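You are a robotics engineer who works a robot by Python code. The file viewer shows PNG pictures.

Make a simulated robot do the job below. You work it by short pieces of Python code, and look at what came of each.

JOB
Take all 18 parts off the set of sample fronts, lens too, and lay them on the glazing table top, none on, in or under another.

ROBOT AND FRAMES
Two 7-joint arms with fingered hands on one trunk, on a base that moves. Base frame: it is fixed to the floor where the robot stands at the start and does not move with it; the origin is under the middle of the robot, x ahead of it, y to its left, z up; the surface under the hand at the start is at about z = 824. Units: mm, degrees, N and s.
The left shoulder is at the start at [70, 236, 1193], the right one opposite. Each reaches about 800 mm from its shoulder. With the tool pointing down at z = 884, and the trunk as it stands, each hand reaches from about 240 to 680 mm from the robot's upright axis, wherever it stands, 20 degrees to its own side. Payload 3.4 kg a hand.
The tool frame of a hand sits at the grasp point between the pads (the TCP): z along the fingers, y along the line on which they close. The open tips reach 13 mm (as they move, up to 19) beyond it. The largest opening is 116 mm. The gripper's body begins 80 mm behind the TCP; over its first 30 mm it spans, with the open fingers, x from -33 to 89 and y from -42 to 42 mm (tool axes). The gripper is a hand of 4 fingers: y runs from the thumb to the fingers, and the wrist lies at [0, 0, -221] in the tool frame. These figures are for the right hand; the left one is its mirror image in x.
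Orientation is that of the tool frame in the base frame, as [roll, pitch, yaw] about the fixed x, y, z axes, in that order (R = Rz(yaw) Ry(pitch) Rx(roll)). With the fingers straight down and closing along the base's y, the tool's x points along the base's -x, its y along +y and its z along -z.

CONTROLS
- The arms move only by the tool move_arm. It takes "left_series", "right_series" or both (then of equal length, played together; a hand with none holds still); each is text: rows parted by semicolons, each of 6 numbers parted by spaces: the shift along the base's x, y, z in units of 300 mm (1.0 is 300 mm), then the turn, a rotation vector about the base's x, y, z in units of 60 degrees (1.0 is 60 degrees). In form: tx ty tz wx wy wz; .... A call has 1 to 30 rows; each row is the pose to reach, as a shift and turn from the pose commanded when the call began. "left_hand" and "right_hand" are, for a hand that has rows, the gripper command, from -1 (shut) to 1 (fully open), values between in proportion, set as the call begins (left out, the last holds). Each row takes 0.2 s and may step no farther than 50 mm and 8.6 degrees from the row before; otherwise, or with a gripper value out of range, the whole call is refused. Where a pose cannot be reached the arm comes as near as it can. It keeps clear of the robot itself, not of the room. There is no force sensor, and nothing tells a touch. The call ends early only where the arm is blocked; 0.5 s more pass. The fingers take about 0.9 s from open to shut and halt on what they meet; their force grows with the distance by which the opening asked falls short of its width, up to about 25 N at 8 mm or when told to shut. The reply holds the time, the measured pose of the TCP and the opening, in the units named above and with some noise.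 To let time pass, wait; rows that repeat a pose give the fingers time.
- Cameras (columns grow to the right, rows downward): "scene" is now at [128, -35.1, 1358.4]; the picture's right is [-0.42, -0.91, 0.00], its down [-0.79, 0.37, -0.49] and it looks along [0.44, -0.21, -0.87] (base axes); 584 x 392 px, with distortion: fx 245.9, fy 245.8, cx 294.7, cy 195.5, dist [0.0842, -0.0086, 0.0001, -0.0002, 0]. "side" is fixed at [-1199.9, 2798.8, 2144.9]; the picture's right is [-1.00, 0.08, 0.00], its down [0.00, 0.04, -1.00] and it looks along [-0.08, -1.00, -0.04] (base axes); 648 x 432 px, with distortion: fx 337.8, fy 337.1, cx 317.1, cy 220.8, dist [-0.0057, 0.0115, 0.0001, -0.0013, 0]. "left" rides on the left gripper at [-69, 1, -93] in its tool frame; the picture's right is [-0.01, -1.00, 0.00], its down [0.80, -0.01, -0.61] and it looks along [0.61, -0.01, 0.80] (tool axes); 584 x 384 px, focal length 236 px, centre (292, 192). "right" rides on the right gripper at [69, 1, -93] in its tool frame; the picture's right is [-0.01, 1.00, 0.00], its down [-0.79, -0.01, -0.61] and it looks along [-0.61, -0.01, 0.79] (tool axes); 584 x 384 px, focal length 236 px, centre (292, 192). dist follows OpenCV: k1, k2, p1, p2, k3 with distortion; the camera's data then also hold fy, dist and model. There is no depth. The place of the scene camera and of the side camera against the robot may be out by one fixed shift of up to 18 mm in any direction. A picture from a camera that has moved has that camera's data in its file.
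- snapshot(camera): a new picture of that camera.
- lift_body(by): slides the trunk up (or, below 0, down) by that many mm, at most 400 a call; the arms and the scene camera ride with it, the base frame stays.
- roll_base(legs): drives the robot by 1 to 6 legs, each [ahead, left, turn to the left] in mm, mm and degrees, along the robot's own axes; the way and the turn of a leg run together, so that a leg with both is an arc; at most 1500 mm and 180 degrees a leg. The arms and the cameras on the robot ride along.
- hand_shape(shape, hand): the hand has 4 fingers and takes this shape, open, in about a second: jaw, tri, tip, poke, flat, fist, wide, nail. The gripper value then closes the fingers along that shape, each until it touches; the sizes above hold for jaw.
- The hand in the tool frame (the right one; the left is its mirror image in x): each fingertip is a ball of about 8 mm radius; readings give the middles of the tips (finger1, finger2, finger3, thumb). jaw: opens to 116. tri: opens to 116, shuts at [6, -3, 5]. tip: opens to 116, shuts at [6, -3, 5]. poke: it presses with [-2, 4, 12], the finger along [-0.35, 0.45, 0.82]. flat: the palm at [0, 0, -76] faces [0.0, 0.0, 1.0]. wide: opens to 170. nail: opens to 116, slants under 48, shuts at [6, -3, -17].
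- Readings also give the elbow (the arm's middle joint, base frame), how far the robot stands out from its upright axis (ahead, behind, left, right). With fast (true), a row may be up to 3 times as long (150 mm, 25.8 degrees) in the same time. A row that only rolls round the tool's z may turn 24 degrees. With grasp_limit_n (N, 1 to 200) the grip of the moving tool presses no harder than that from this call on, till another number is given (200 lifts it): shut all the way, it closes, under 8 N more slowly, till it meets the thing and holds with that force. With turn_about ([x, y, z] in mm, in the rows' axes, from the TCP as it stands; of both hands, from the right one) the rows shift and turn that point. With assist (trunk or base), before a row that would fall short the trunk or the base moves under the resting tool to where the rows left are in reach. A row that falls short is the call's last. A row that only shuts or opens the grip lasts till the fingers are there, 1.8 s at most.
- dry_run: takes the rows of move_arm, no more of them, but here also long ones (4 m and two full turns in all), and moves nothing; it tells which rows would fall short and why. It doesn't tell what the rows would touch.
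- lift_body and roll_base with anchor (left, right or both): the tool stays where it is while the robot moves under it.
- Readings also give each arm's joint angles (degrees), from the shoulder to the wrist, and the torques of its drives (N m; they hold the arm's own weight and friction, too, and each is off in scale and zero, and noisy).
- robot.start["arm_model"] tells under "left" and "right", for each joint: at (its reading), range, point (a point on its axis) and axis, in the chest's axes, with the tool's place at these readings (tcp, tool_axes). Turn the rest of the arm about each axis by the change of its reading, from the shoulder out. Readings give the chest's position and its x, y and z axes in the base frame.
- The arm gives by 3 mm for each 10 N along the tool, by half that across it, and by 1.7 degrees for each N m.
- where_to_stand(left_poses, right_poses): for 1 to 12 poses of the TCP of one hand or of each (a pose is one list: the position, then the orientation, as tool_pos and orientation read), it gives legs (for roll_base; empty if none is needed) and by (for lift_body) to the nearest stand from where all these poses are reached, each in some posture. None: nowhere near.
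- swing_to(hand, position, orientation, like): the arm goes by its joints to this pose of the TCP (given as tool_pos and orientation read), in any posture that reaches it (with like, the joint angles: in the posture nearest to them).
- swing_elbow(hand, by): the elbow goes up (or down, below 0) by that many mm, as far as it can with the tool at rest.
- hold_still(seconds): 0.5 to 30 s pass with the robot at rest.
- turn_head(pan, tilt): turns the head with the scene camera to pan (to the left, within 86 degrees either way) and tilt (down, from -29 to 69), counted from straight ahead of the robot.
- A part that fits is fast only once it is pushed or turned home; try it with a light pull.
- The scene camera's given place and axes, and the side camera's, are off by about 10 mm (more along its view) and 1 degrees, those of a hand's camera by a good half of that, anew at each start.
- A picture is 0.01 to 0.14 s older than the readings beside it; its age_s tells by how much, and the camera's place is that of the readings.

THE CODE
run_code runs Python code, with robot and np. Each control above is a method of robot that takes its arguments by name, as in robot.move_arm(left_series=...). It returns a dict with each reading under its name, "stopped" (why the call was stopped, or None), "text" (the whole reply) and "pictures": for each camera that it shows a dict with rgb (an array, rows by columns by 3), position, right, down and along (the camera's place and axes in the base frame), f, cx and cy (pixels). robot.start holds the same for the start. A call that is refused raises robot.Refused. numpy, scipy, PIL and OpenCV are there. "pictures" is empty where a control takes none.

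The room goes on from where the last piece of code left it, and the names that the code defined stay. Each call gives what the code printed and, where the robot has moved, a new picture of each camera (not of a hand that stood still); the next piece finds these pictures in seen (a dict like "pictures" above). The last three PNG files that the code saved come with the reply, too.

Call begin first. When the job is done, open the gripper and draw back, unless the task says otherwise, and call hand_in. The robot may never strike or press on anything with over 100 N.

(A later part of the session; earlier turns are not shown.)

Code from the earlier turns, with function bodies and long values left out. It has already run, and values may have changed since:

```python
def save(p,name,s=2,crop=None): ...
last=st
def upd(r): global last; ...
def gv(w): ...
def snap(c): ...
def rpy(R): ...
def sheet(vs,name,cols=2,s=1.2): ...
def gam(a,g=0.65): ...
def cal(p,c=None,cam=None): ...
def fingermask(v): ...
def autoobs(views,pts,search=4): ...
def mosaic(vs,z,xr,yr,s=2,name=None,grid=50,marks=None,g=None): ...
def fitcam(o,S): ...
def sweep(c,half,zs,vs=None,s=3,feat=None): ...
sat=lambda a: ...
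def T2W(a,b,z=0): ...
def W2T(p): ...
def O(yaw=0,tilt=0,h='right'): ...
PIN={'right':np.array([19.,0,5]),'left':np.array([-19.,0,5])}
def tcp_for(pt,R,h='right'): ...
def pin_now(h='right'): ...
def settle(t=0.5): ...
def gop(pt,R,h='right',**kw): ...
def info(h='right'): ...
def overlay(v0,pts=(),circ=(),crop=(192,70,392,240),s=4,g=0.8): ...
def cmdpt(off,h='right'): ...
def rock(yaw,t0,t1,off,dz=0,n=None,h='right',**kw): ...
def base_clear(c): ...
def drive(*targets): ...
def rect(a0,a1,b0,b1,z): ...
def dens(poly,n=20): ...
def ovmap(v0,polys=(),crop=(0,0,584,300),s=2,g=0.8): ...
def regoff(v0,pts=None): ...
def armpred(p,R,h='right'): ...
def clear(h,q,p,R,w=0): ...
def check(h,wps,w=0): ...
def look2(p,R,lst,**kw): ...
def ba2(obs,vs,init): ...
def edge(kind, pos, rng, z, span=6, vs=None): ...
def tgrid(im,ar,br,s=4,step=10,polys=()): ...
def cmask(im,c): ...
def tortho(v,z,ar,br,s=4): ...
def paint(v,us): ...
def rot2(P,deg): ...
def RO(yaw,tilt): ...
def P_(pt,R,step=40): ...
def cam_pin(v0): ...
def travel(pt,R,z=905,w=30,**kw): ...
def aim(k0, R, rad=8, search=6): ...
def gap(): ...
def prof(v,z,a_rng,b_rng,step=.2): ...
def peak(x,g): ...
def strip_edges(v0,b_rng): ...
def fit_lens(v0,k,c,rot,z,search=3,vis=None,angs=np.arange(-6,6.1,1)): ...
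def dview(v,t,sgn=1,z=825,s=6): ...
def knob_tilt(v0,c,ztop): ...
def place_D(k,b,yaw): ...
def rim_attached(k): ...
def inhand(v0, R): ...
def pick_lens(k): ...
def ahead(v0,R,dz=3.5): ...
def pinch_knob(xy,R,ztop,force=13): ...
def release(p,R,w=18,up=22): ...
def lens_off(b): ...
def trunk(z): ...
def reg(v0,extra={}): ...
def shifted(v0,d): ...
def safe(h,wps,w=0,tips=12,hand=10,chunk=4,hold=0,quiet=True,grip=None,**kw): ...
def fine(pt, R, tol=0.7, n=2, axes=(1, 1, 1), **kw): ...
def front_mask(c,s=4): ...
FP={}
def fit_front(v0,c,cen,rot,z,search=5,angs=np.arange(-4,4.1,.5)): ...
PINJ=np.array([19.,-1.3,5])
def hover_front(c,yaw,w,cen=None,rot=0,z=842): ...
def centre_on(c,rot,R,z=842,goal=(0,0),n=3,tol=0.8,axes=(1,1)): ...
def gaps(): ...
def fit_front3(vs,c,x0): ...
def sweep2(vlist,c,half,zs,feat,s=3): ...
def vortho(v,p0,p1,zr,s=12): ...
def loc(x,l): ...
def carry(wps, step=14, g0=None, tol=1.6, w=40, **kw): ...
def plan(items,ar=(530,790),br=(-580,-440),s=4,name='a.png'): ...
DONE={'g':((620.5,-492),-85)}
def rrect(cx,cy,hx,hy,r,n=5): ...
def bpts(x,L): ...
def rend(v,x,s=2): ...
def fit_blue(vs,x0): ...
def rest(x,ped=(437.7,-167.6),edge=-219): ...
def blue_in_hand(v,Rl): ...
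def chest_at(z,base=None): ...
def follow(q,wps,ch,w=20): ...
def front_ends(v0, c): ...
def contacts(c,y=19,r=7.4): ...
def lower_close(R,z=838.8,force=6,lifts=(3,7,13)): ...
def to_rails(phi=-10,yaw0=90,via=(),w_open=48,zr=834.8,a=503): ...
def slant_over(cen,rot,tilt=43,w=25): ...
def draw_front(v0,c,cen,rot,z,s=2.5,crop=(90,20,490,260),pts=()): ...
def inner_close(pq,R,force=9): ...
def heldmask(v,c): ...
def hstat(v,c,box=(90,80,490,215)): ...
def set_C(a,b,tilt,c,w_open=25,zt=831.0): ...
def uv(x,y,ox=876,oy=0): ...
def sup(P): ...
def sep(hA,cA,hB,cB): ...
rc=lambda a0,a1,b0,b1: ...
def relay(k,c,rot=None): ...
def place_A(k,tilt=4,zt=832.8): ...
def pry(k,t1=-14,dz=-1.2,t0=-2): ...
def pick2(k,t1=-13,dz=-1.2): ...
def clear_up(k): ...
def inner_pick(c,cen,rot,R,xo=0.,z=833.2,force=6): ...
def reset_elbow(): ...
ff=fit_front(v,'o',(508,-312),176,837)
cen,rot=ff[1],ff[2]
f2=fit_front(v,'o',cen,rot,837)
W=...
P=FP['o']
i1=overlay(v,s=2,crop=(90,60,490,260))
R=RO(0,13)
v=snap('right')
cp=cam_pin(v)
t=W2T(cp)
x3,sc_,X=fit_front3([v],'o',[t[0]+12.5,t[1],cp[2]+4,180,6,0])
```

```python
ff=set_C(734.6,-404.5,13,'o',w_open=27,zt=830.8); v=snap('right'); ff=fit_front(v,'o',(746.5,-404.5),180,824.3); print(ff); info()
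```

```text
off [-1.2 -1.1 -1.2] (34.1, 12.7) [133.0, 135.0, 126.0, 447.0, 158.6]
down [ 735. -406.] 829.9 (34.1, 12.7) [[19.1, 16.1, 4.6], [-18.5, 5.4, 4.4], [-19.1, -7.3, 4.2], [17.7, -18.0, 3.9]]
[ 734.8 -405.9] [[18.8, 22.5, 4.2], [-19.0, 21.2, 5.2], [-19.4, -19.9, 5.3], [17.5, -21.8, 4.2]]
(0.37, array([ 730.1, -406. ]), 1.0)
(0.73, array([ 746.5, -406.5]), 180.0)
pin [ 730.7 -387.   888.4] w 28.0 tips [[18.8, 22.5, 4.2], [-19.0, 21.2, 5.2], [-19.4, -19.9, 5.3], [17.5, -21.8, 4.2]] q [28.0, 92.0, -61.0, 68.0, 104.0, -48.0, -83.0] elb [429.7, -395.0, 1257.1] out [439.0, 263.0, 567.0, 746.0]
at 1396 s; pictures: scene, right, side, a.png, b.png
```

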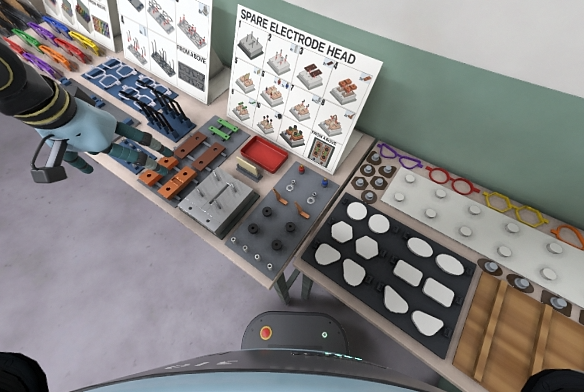

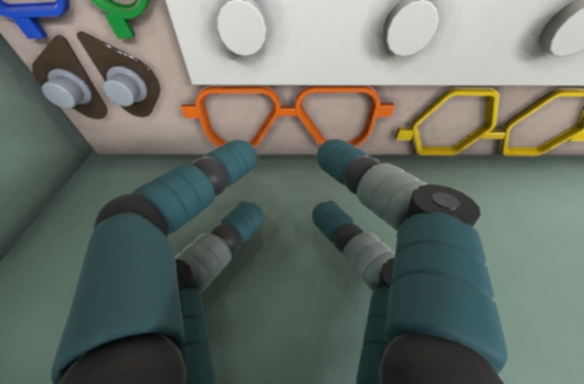

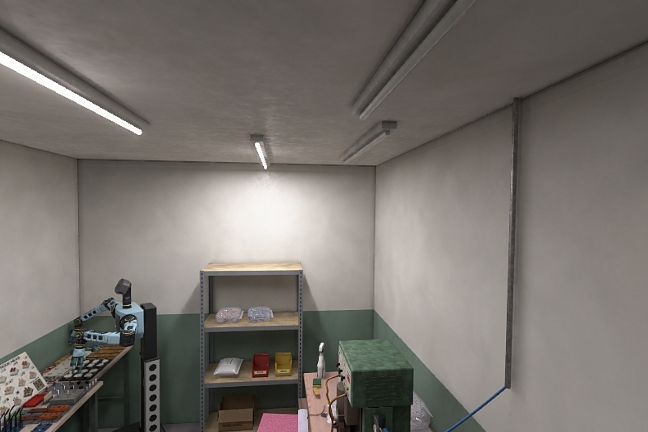

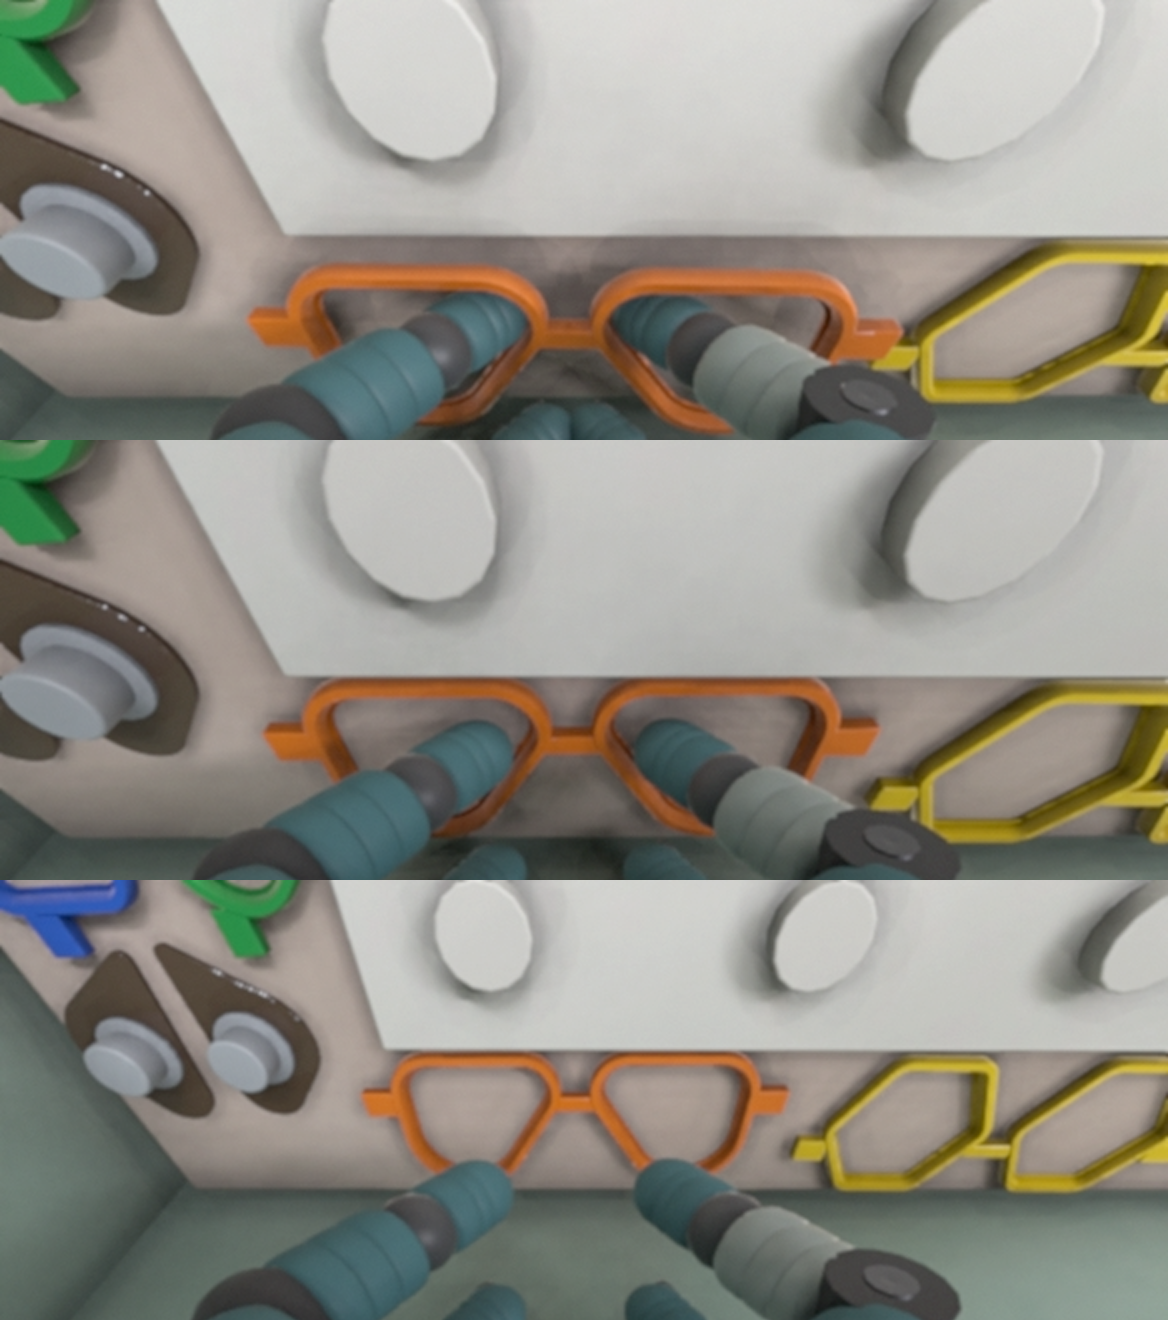

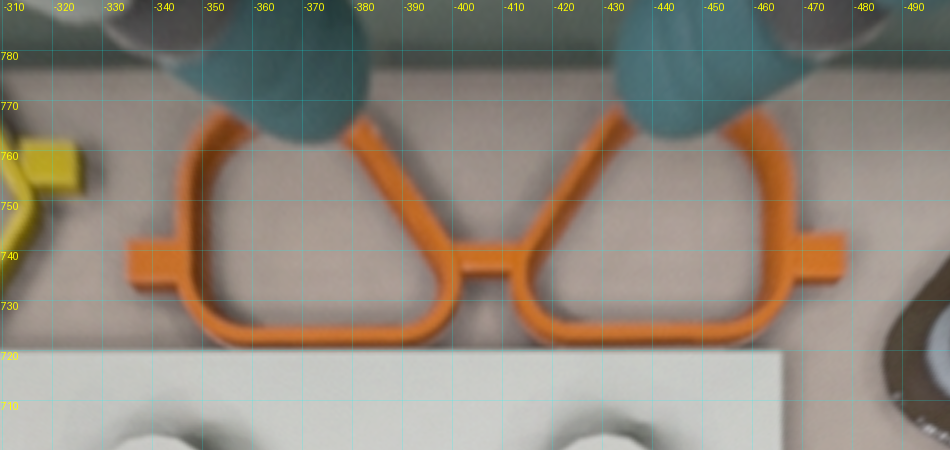

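```python
DONE['o']=((746.5,-406.5),180)
gop(T2W(690,-400,905),RO(0,8),step=15,quiet=True)
fv=[]
for a,b,z,yaw,tl,w in [(660,-470,915,0,0,60),(610,-470,915,0,0,60),(620,-330,925,0,0,110),(715,-330,920,0,10,110),(715,-170,920,0,10,110),(715,-20,920,0,10,110),(700,60,915,0,8,70),(625,70,915,0,3,70)]:
    safe('right',[P_(T2W(a,b,z),RO(yaw,tl),30)],w=w,hold=1,grip=gv(w)); settle(); fv.append(snap('right'))
info()
def tile(v,ar,br,s=4,z=824.5): return tgrid(gam(tortho(cal(v),z,ar,br,s),.8),ar,br,s,0)
sheet([gam(v['rgb'],.8)[:220] for v in fv[:4]],'a.png',2,1.5); sheet([gam(v['rgb'],.8)[:220] for v in fv[4:]],'b.png',2,1.5)
```

```text
pin [625.3  85.8 916.7] w 71.2 tips [[19.4, 42.5, 5.0], [-18.9, 43.1, 5.5], [-18.6, -42.8, 5.5], [18.3, -42.7, 5.3]] q [51.0, 37.0, -54.0, 83.0, 56.0, -95.0, -22.0] elb [501.5, -187.2, 1130.9] out [598.0, 263.0, 569.0, 459.0]
at 1414 s; pictures: scene, right, side, a.png, b.png
```

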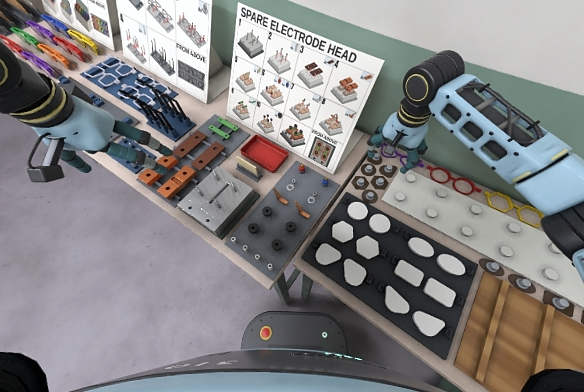

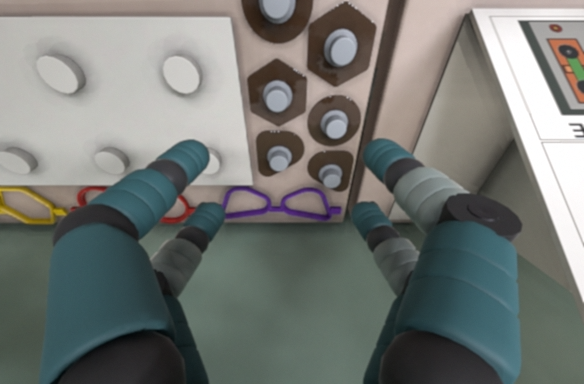

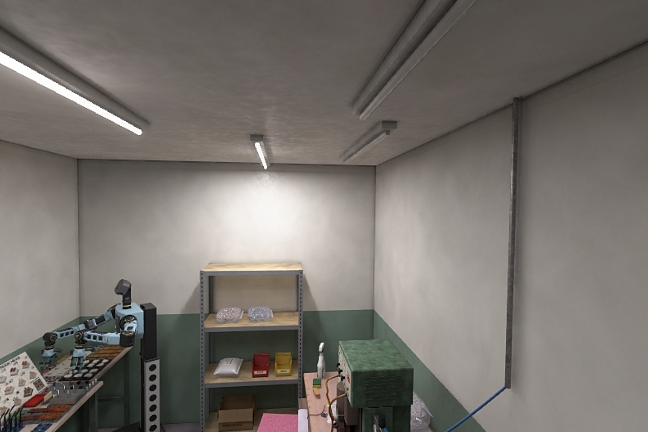

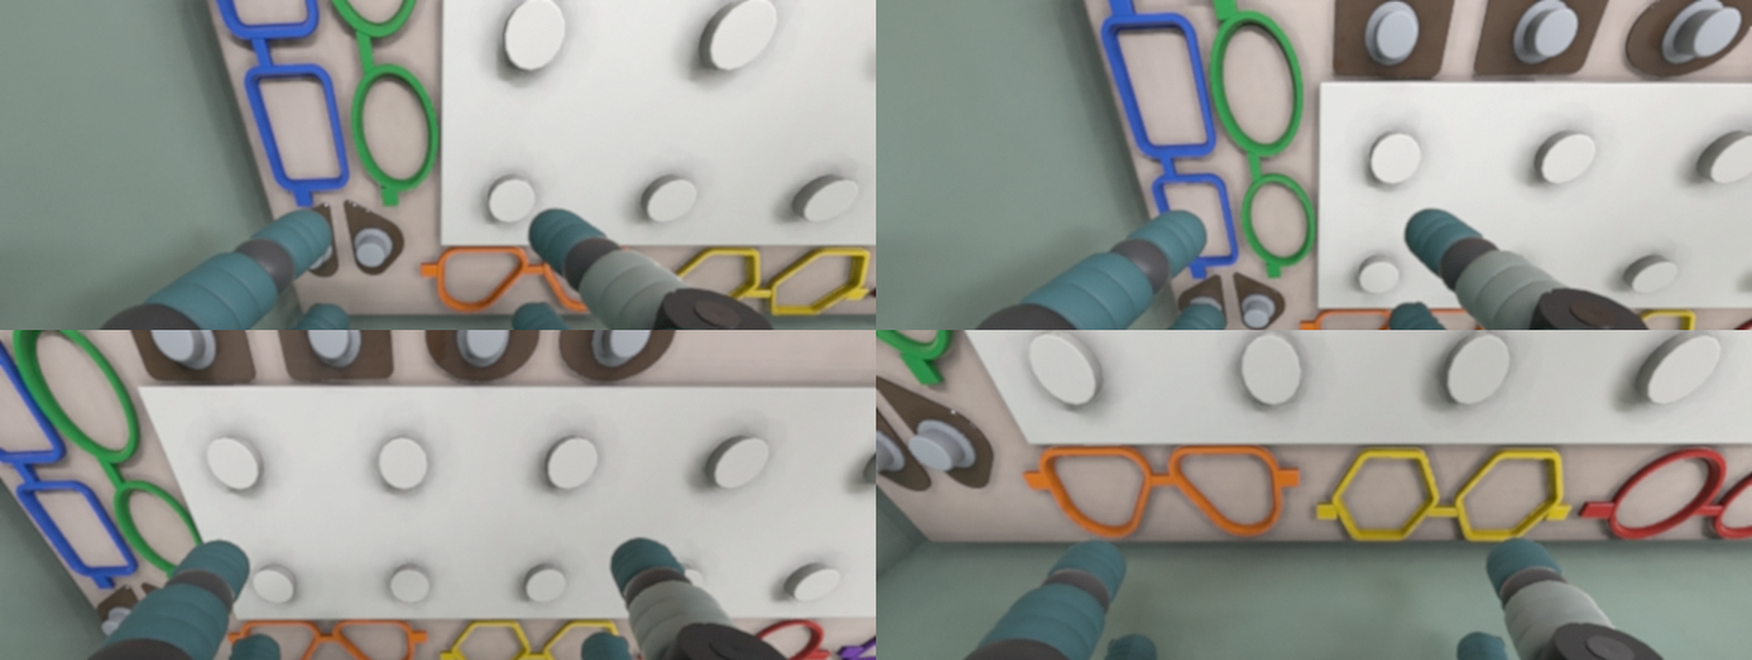

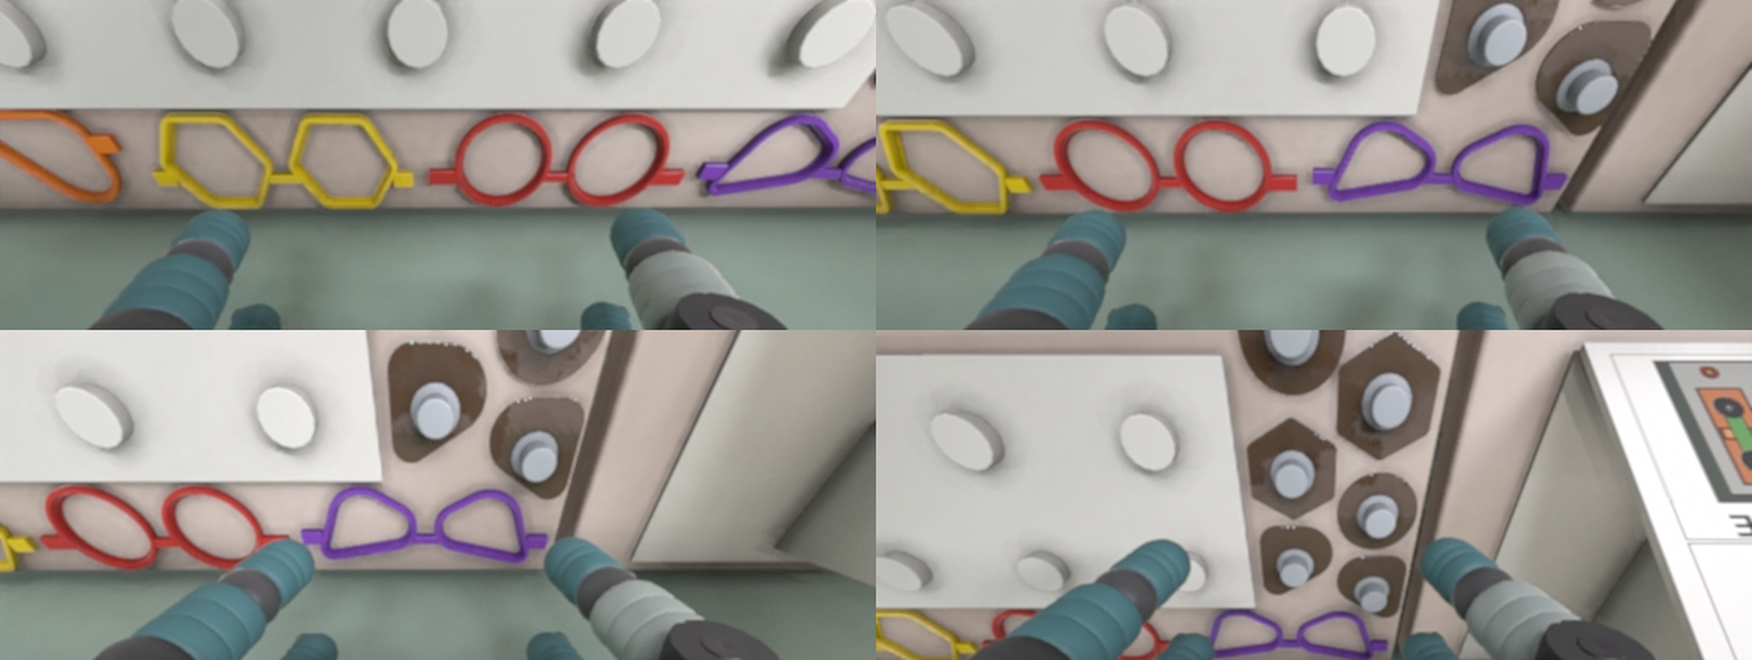

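```python
fw=[]
for a,b,z,yaw,tl,w in [(590,65,900,0,0,70),(595,-285,915,0,0,90),(590,-470,905,0,0,55)]:
    safe('right',[P_(T2W(a,b,z),RO(yaw,tl),30)],w=w,hold=1,grip=gv(w)); settle(); fw.append(snap('right'))
sheet([gam(v['rgb'],.75)[:190,70:520] for v in fw],'a.png',1,2.6)
```

```text
at 1424 s; pictures: scene, right, side, a.png
```

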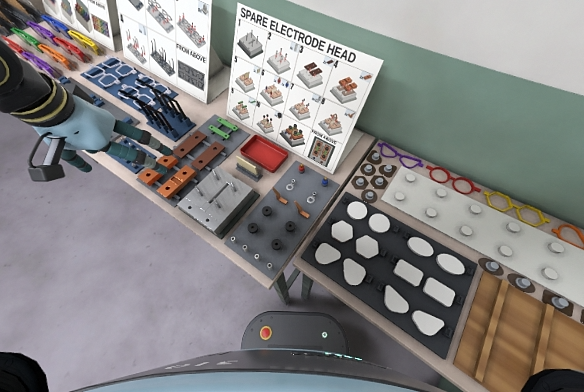

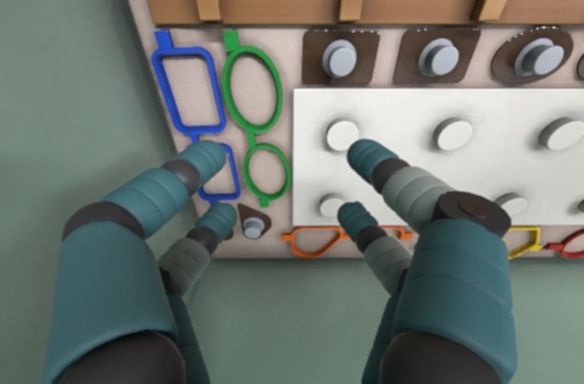

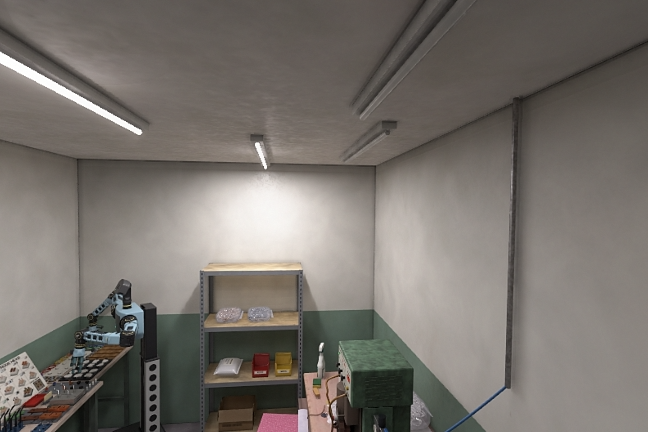

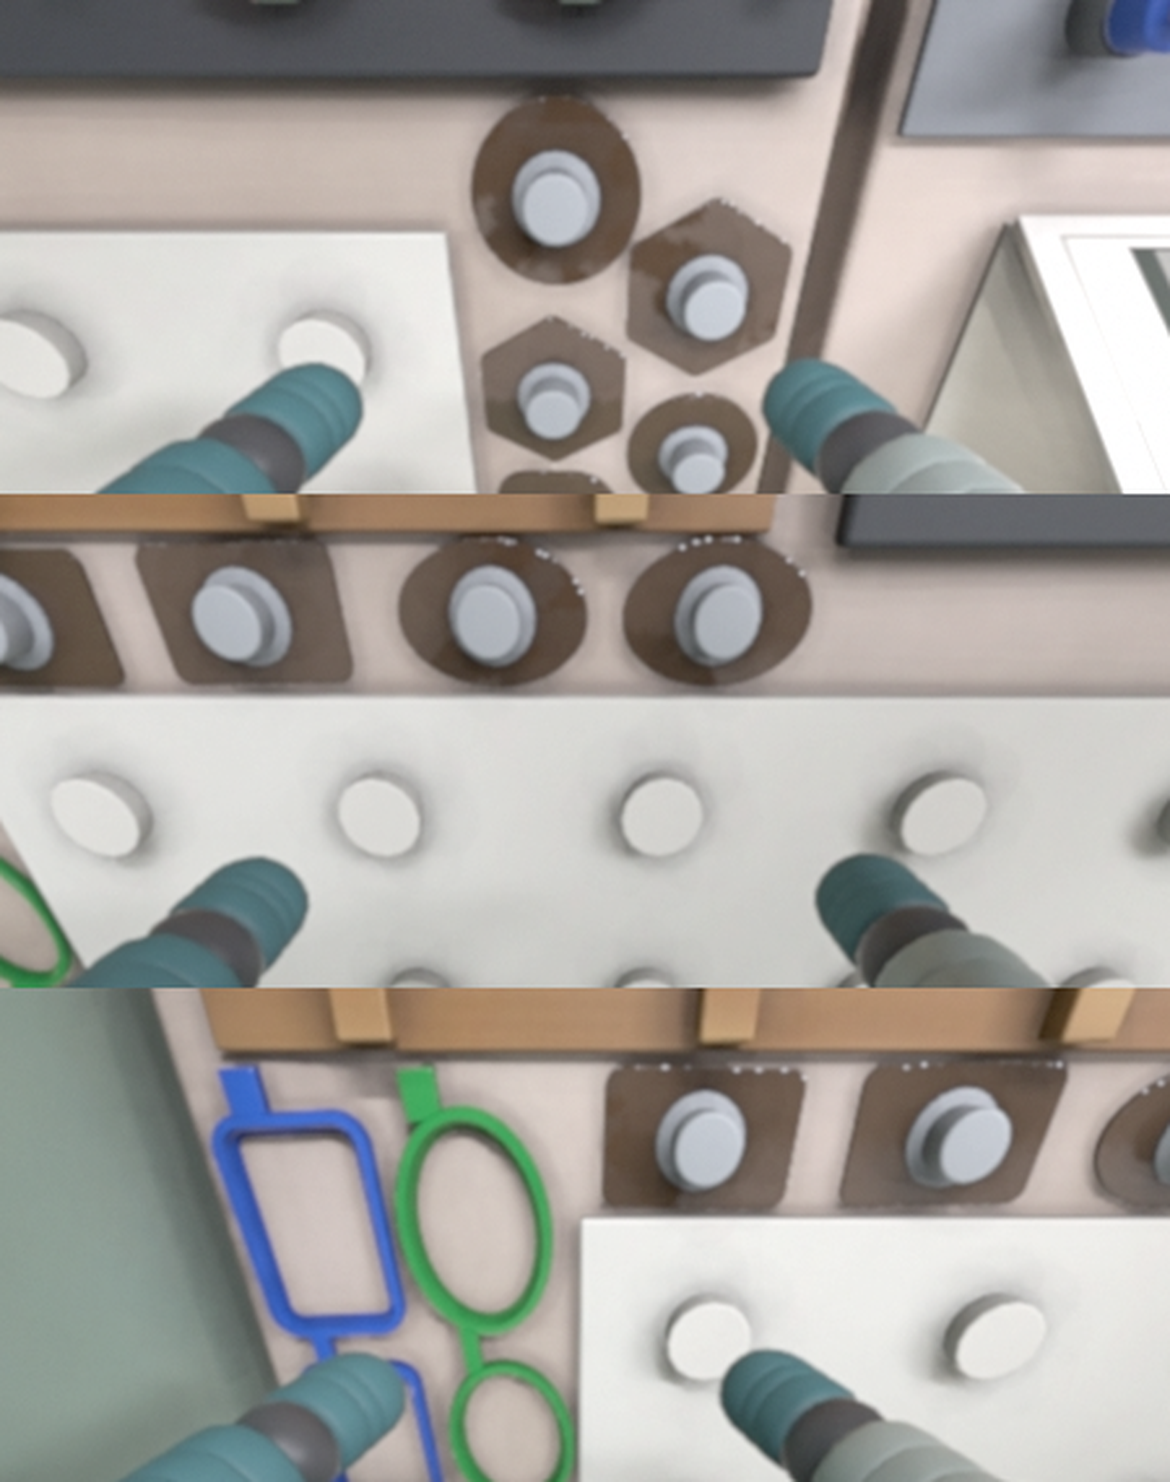

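```python
safe('right',[P_(T2W(560,-380,950),RO(0,0),30)],w=55); trunk(1370)
safe('right',[P_(T2W(420,-60,1030),RO(20,0),35),P_(T2W(350,90,1030),RO(35,0),35)],w=116,hold=2,grip=1.0); settle(1); info()
r=upd(robot.turn_head(pan=-55.,tilt=58.)); settle(1); s_=snap('scene'); save(s_,'a.png',2.6)
print(last['right_grip_width'],last['left_grip_width'],last['left_tool_pos'])
```

```text
chest [67.0, -24.9, 1368.8] pin [ 568.8 -364.  1058.4]
pin [ 349.7   98.6 1030.2] w 114.5 tips [[18.2, 66.1, 4.9], [-18.7, 65.5, 3.7], [-19.3, -66.1, 4.2], [18.6, -66.6, 4.1]] q [45.0, 30.0, -71.0, 123.0, 54.0, -104.0, -10.0] elb [475.5, -170.4, 1201.4] out [439.0, 263.0, 570.0, 416.0]
114.5 116.1 [227.6, 458.4, 1174.6]
at 1438 s; pictures: scene, right, left, side, a.png
```

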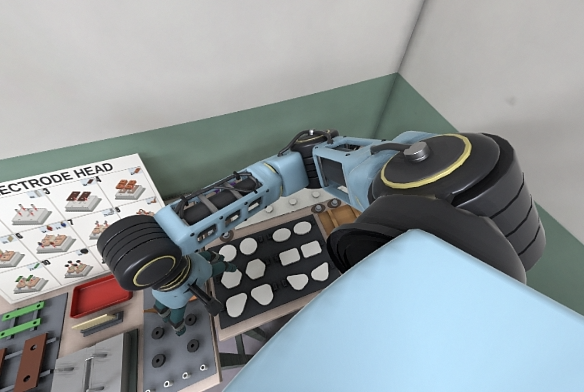

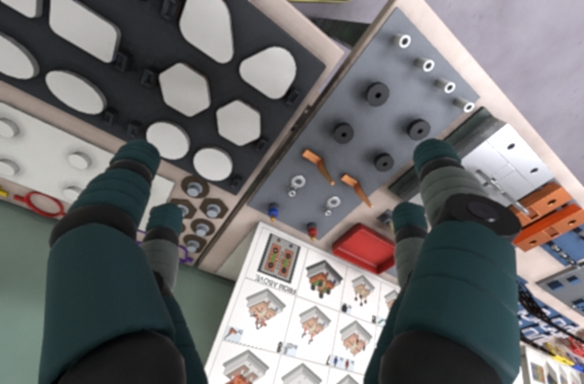

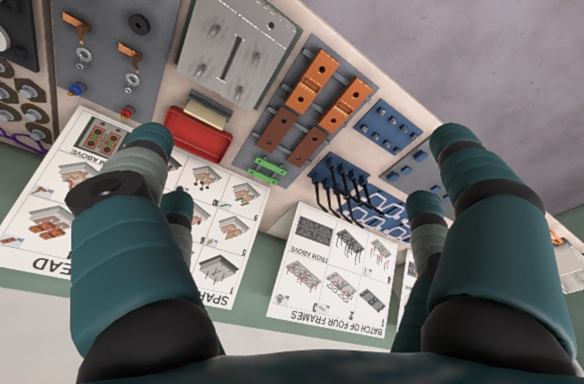

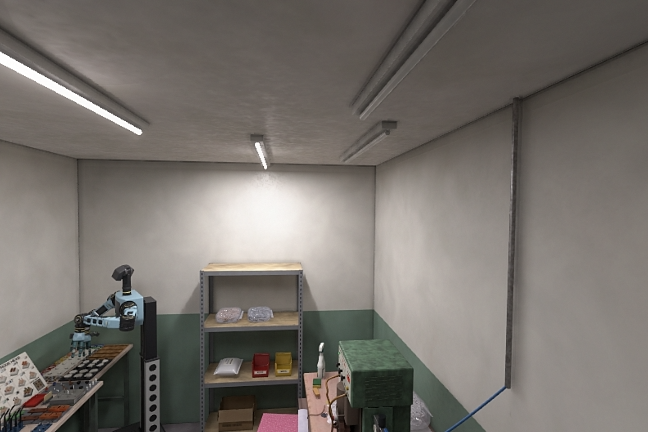

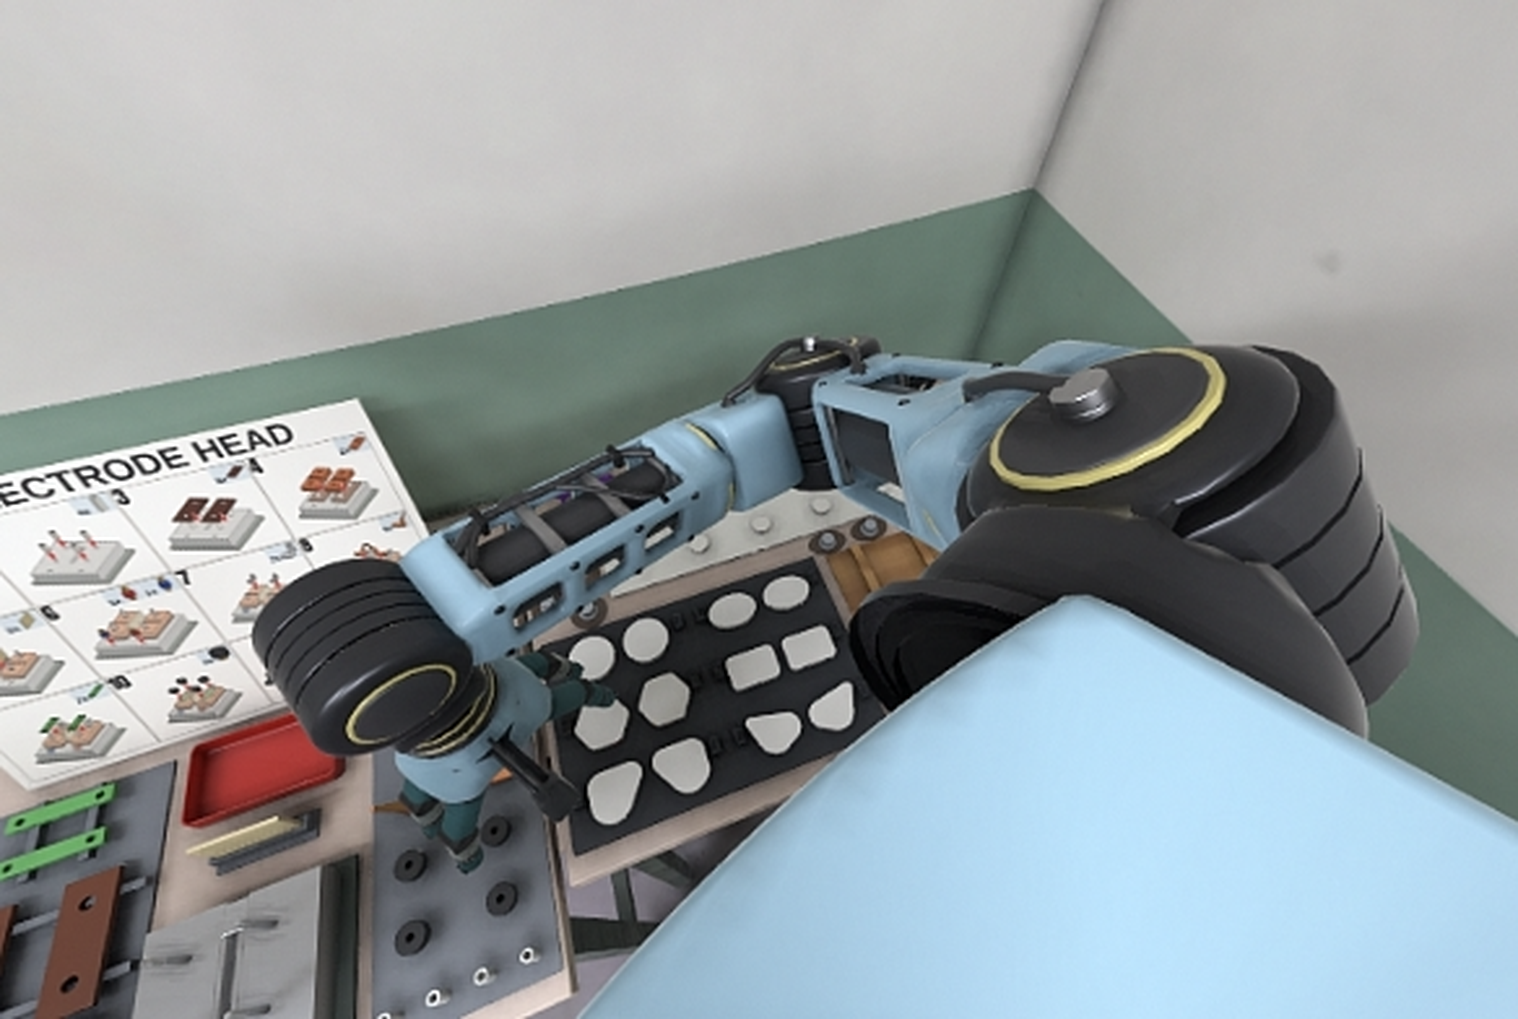

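Request:
hand_in()

```text
Handed in.
```

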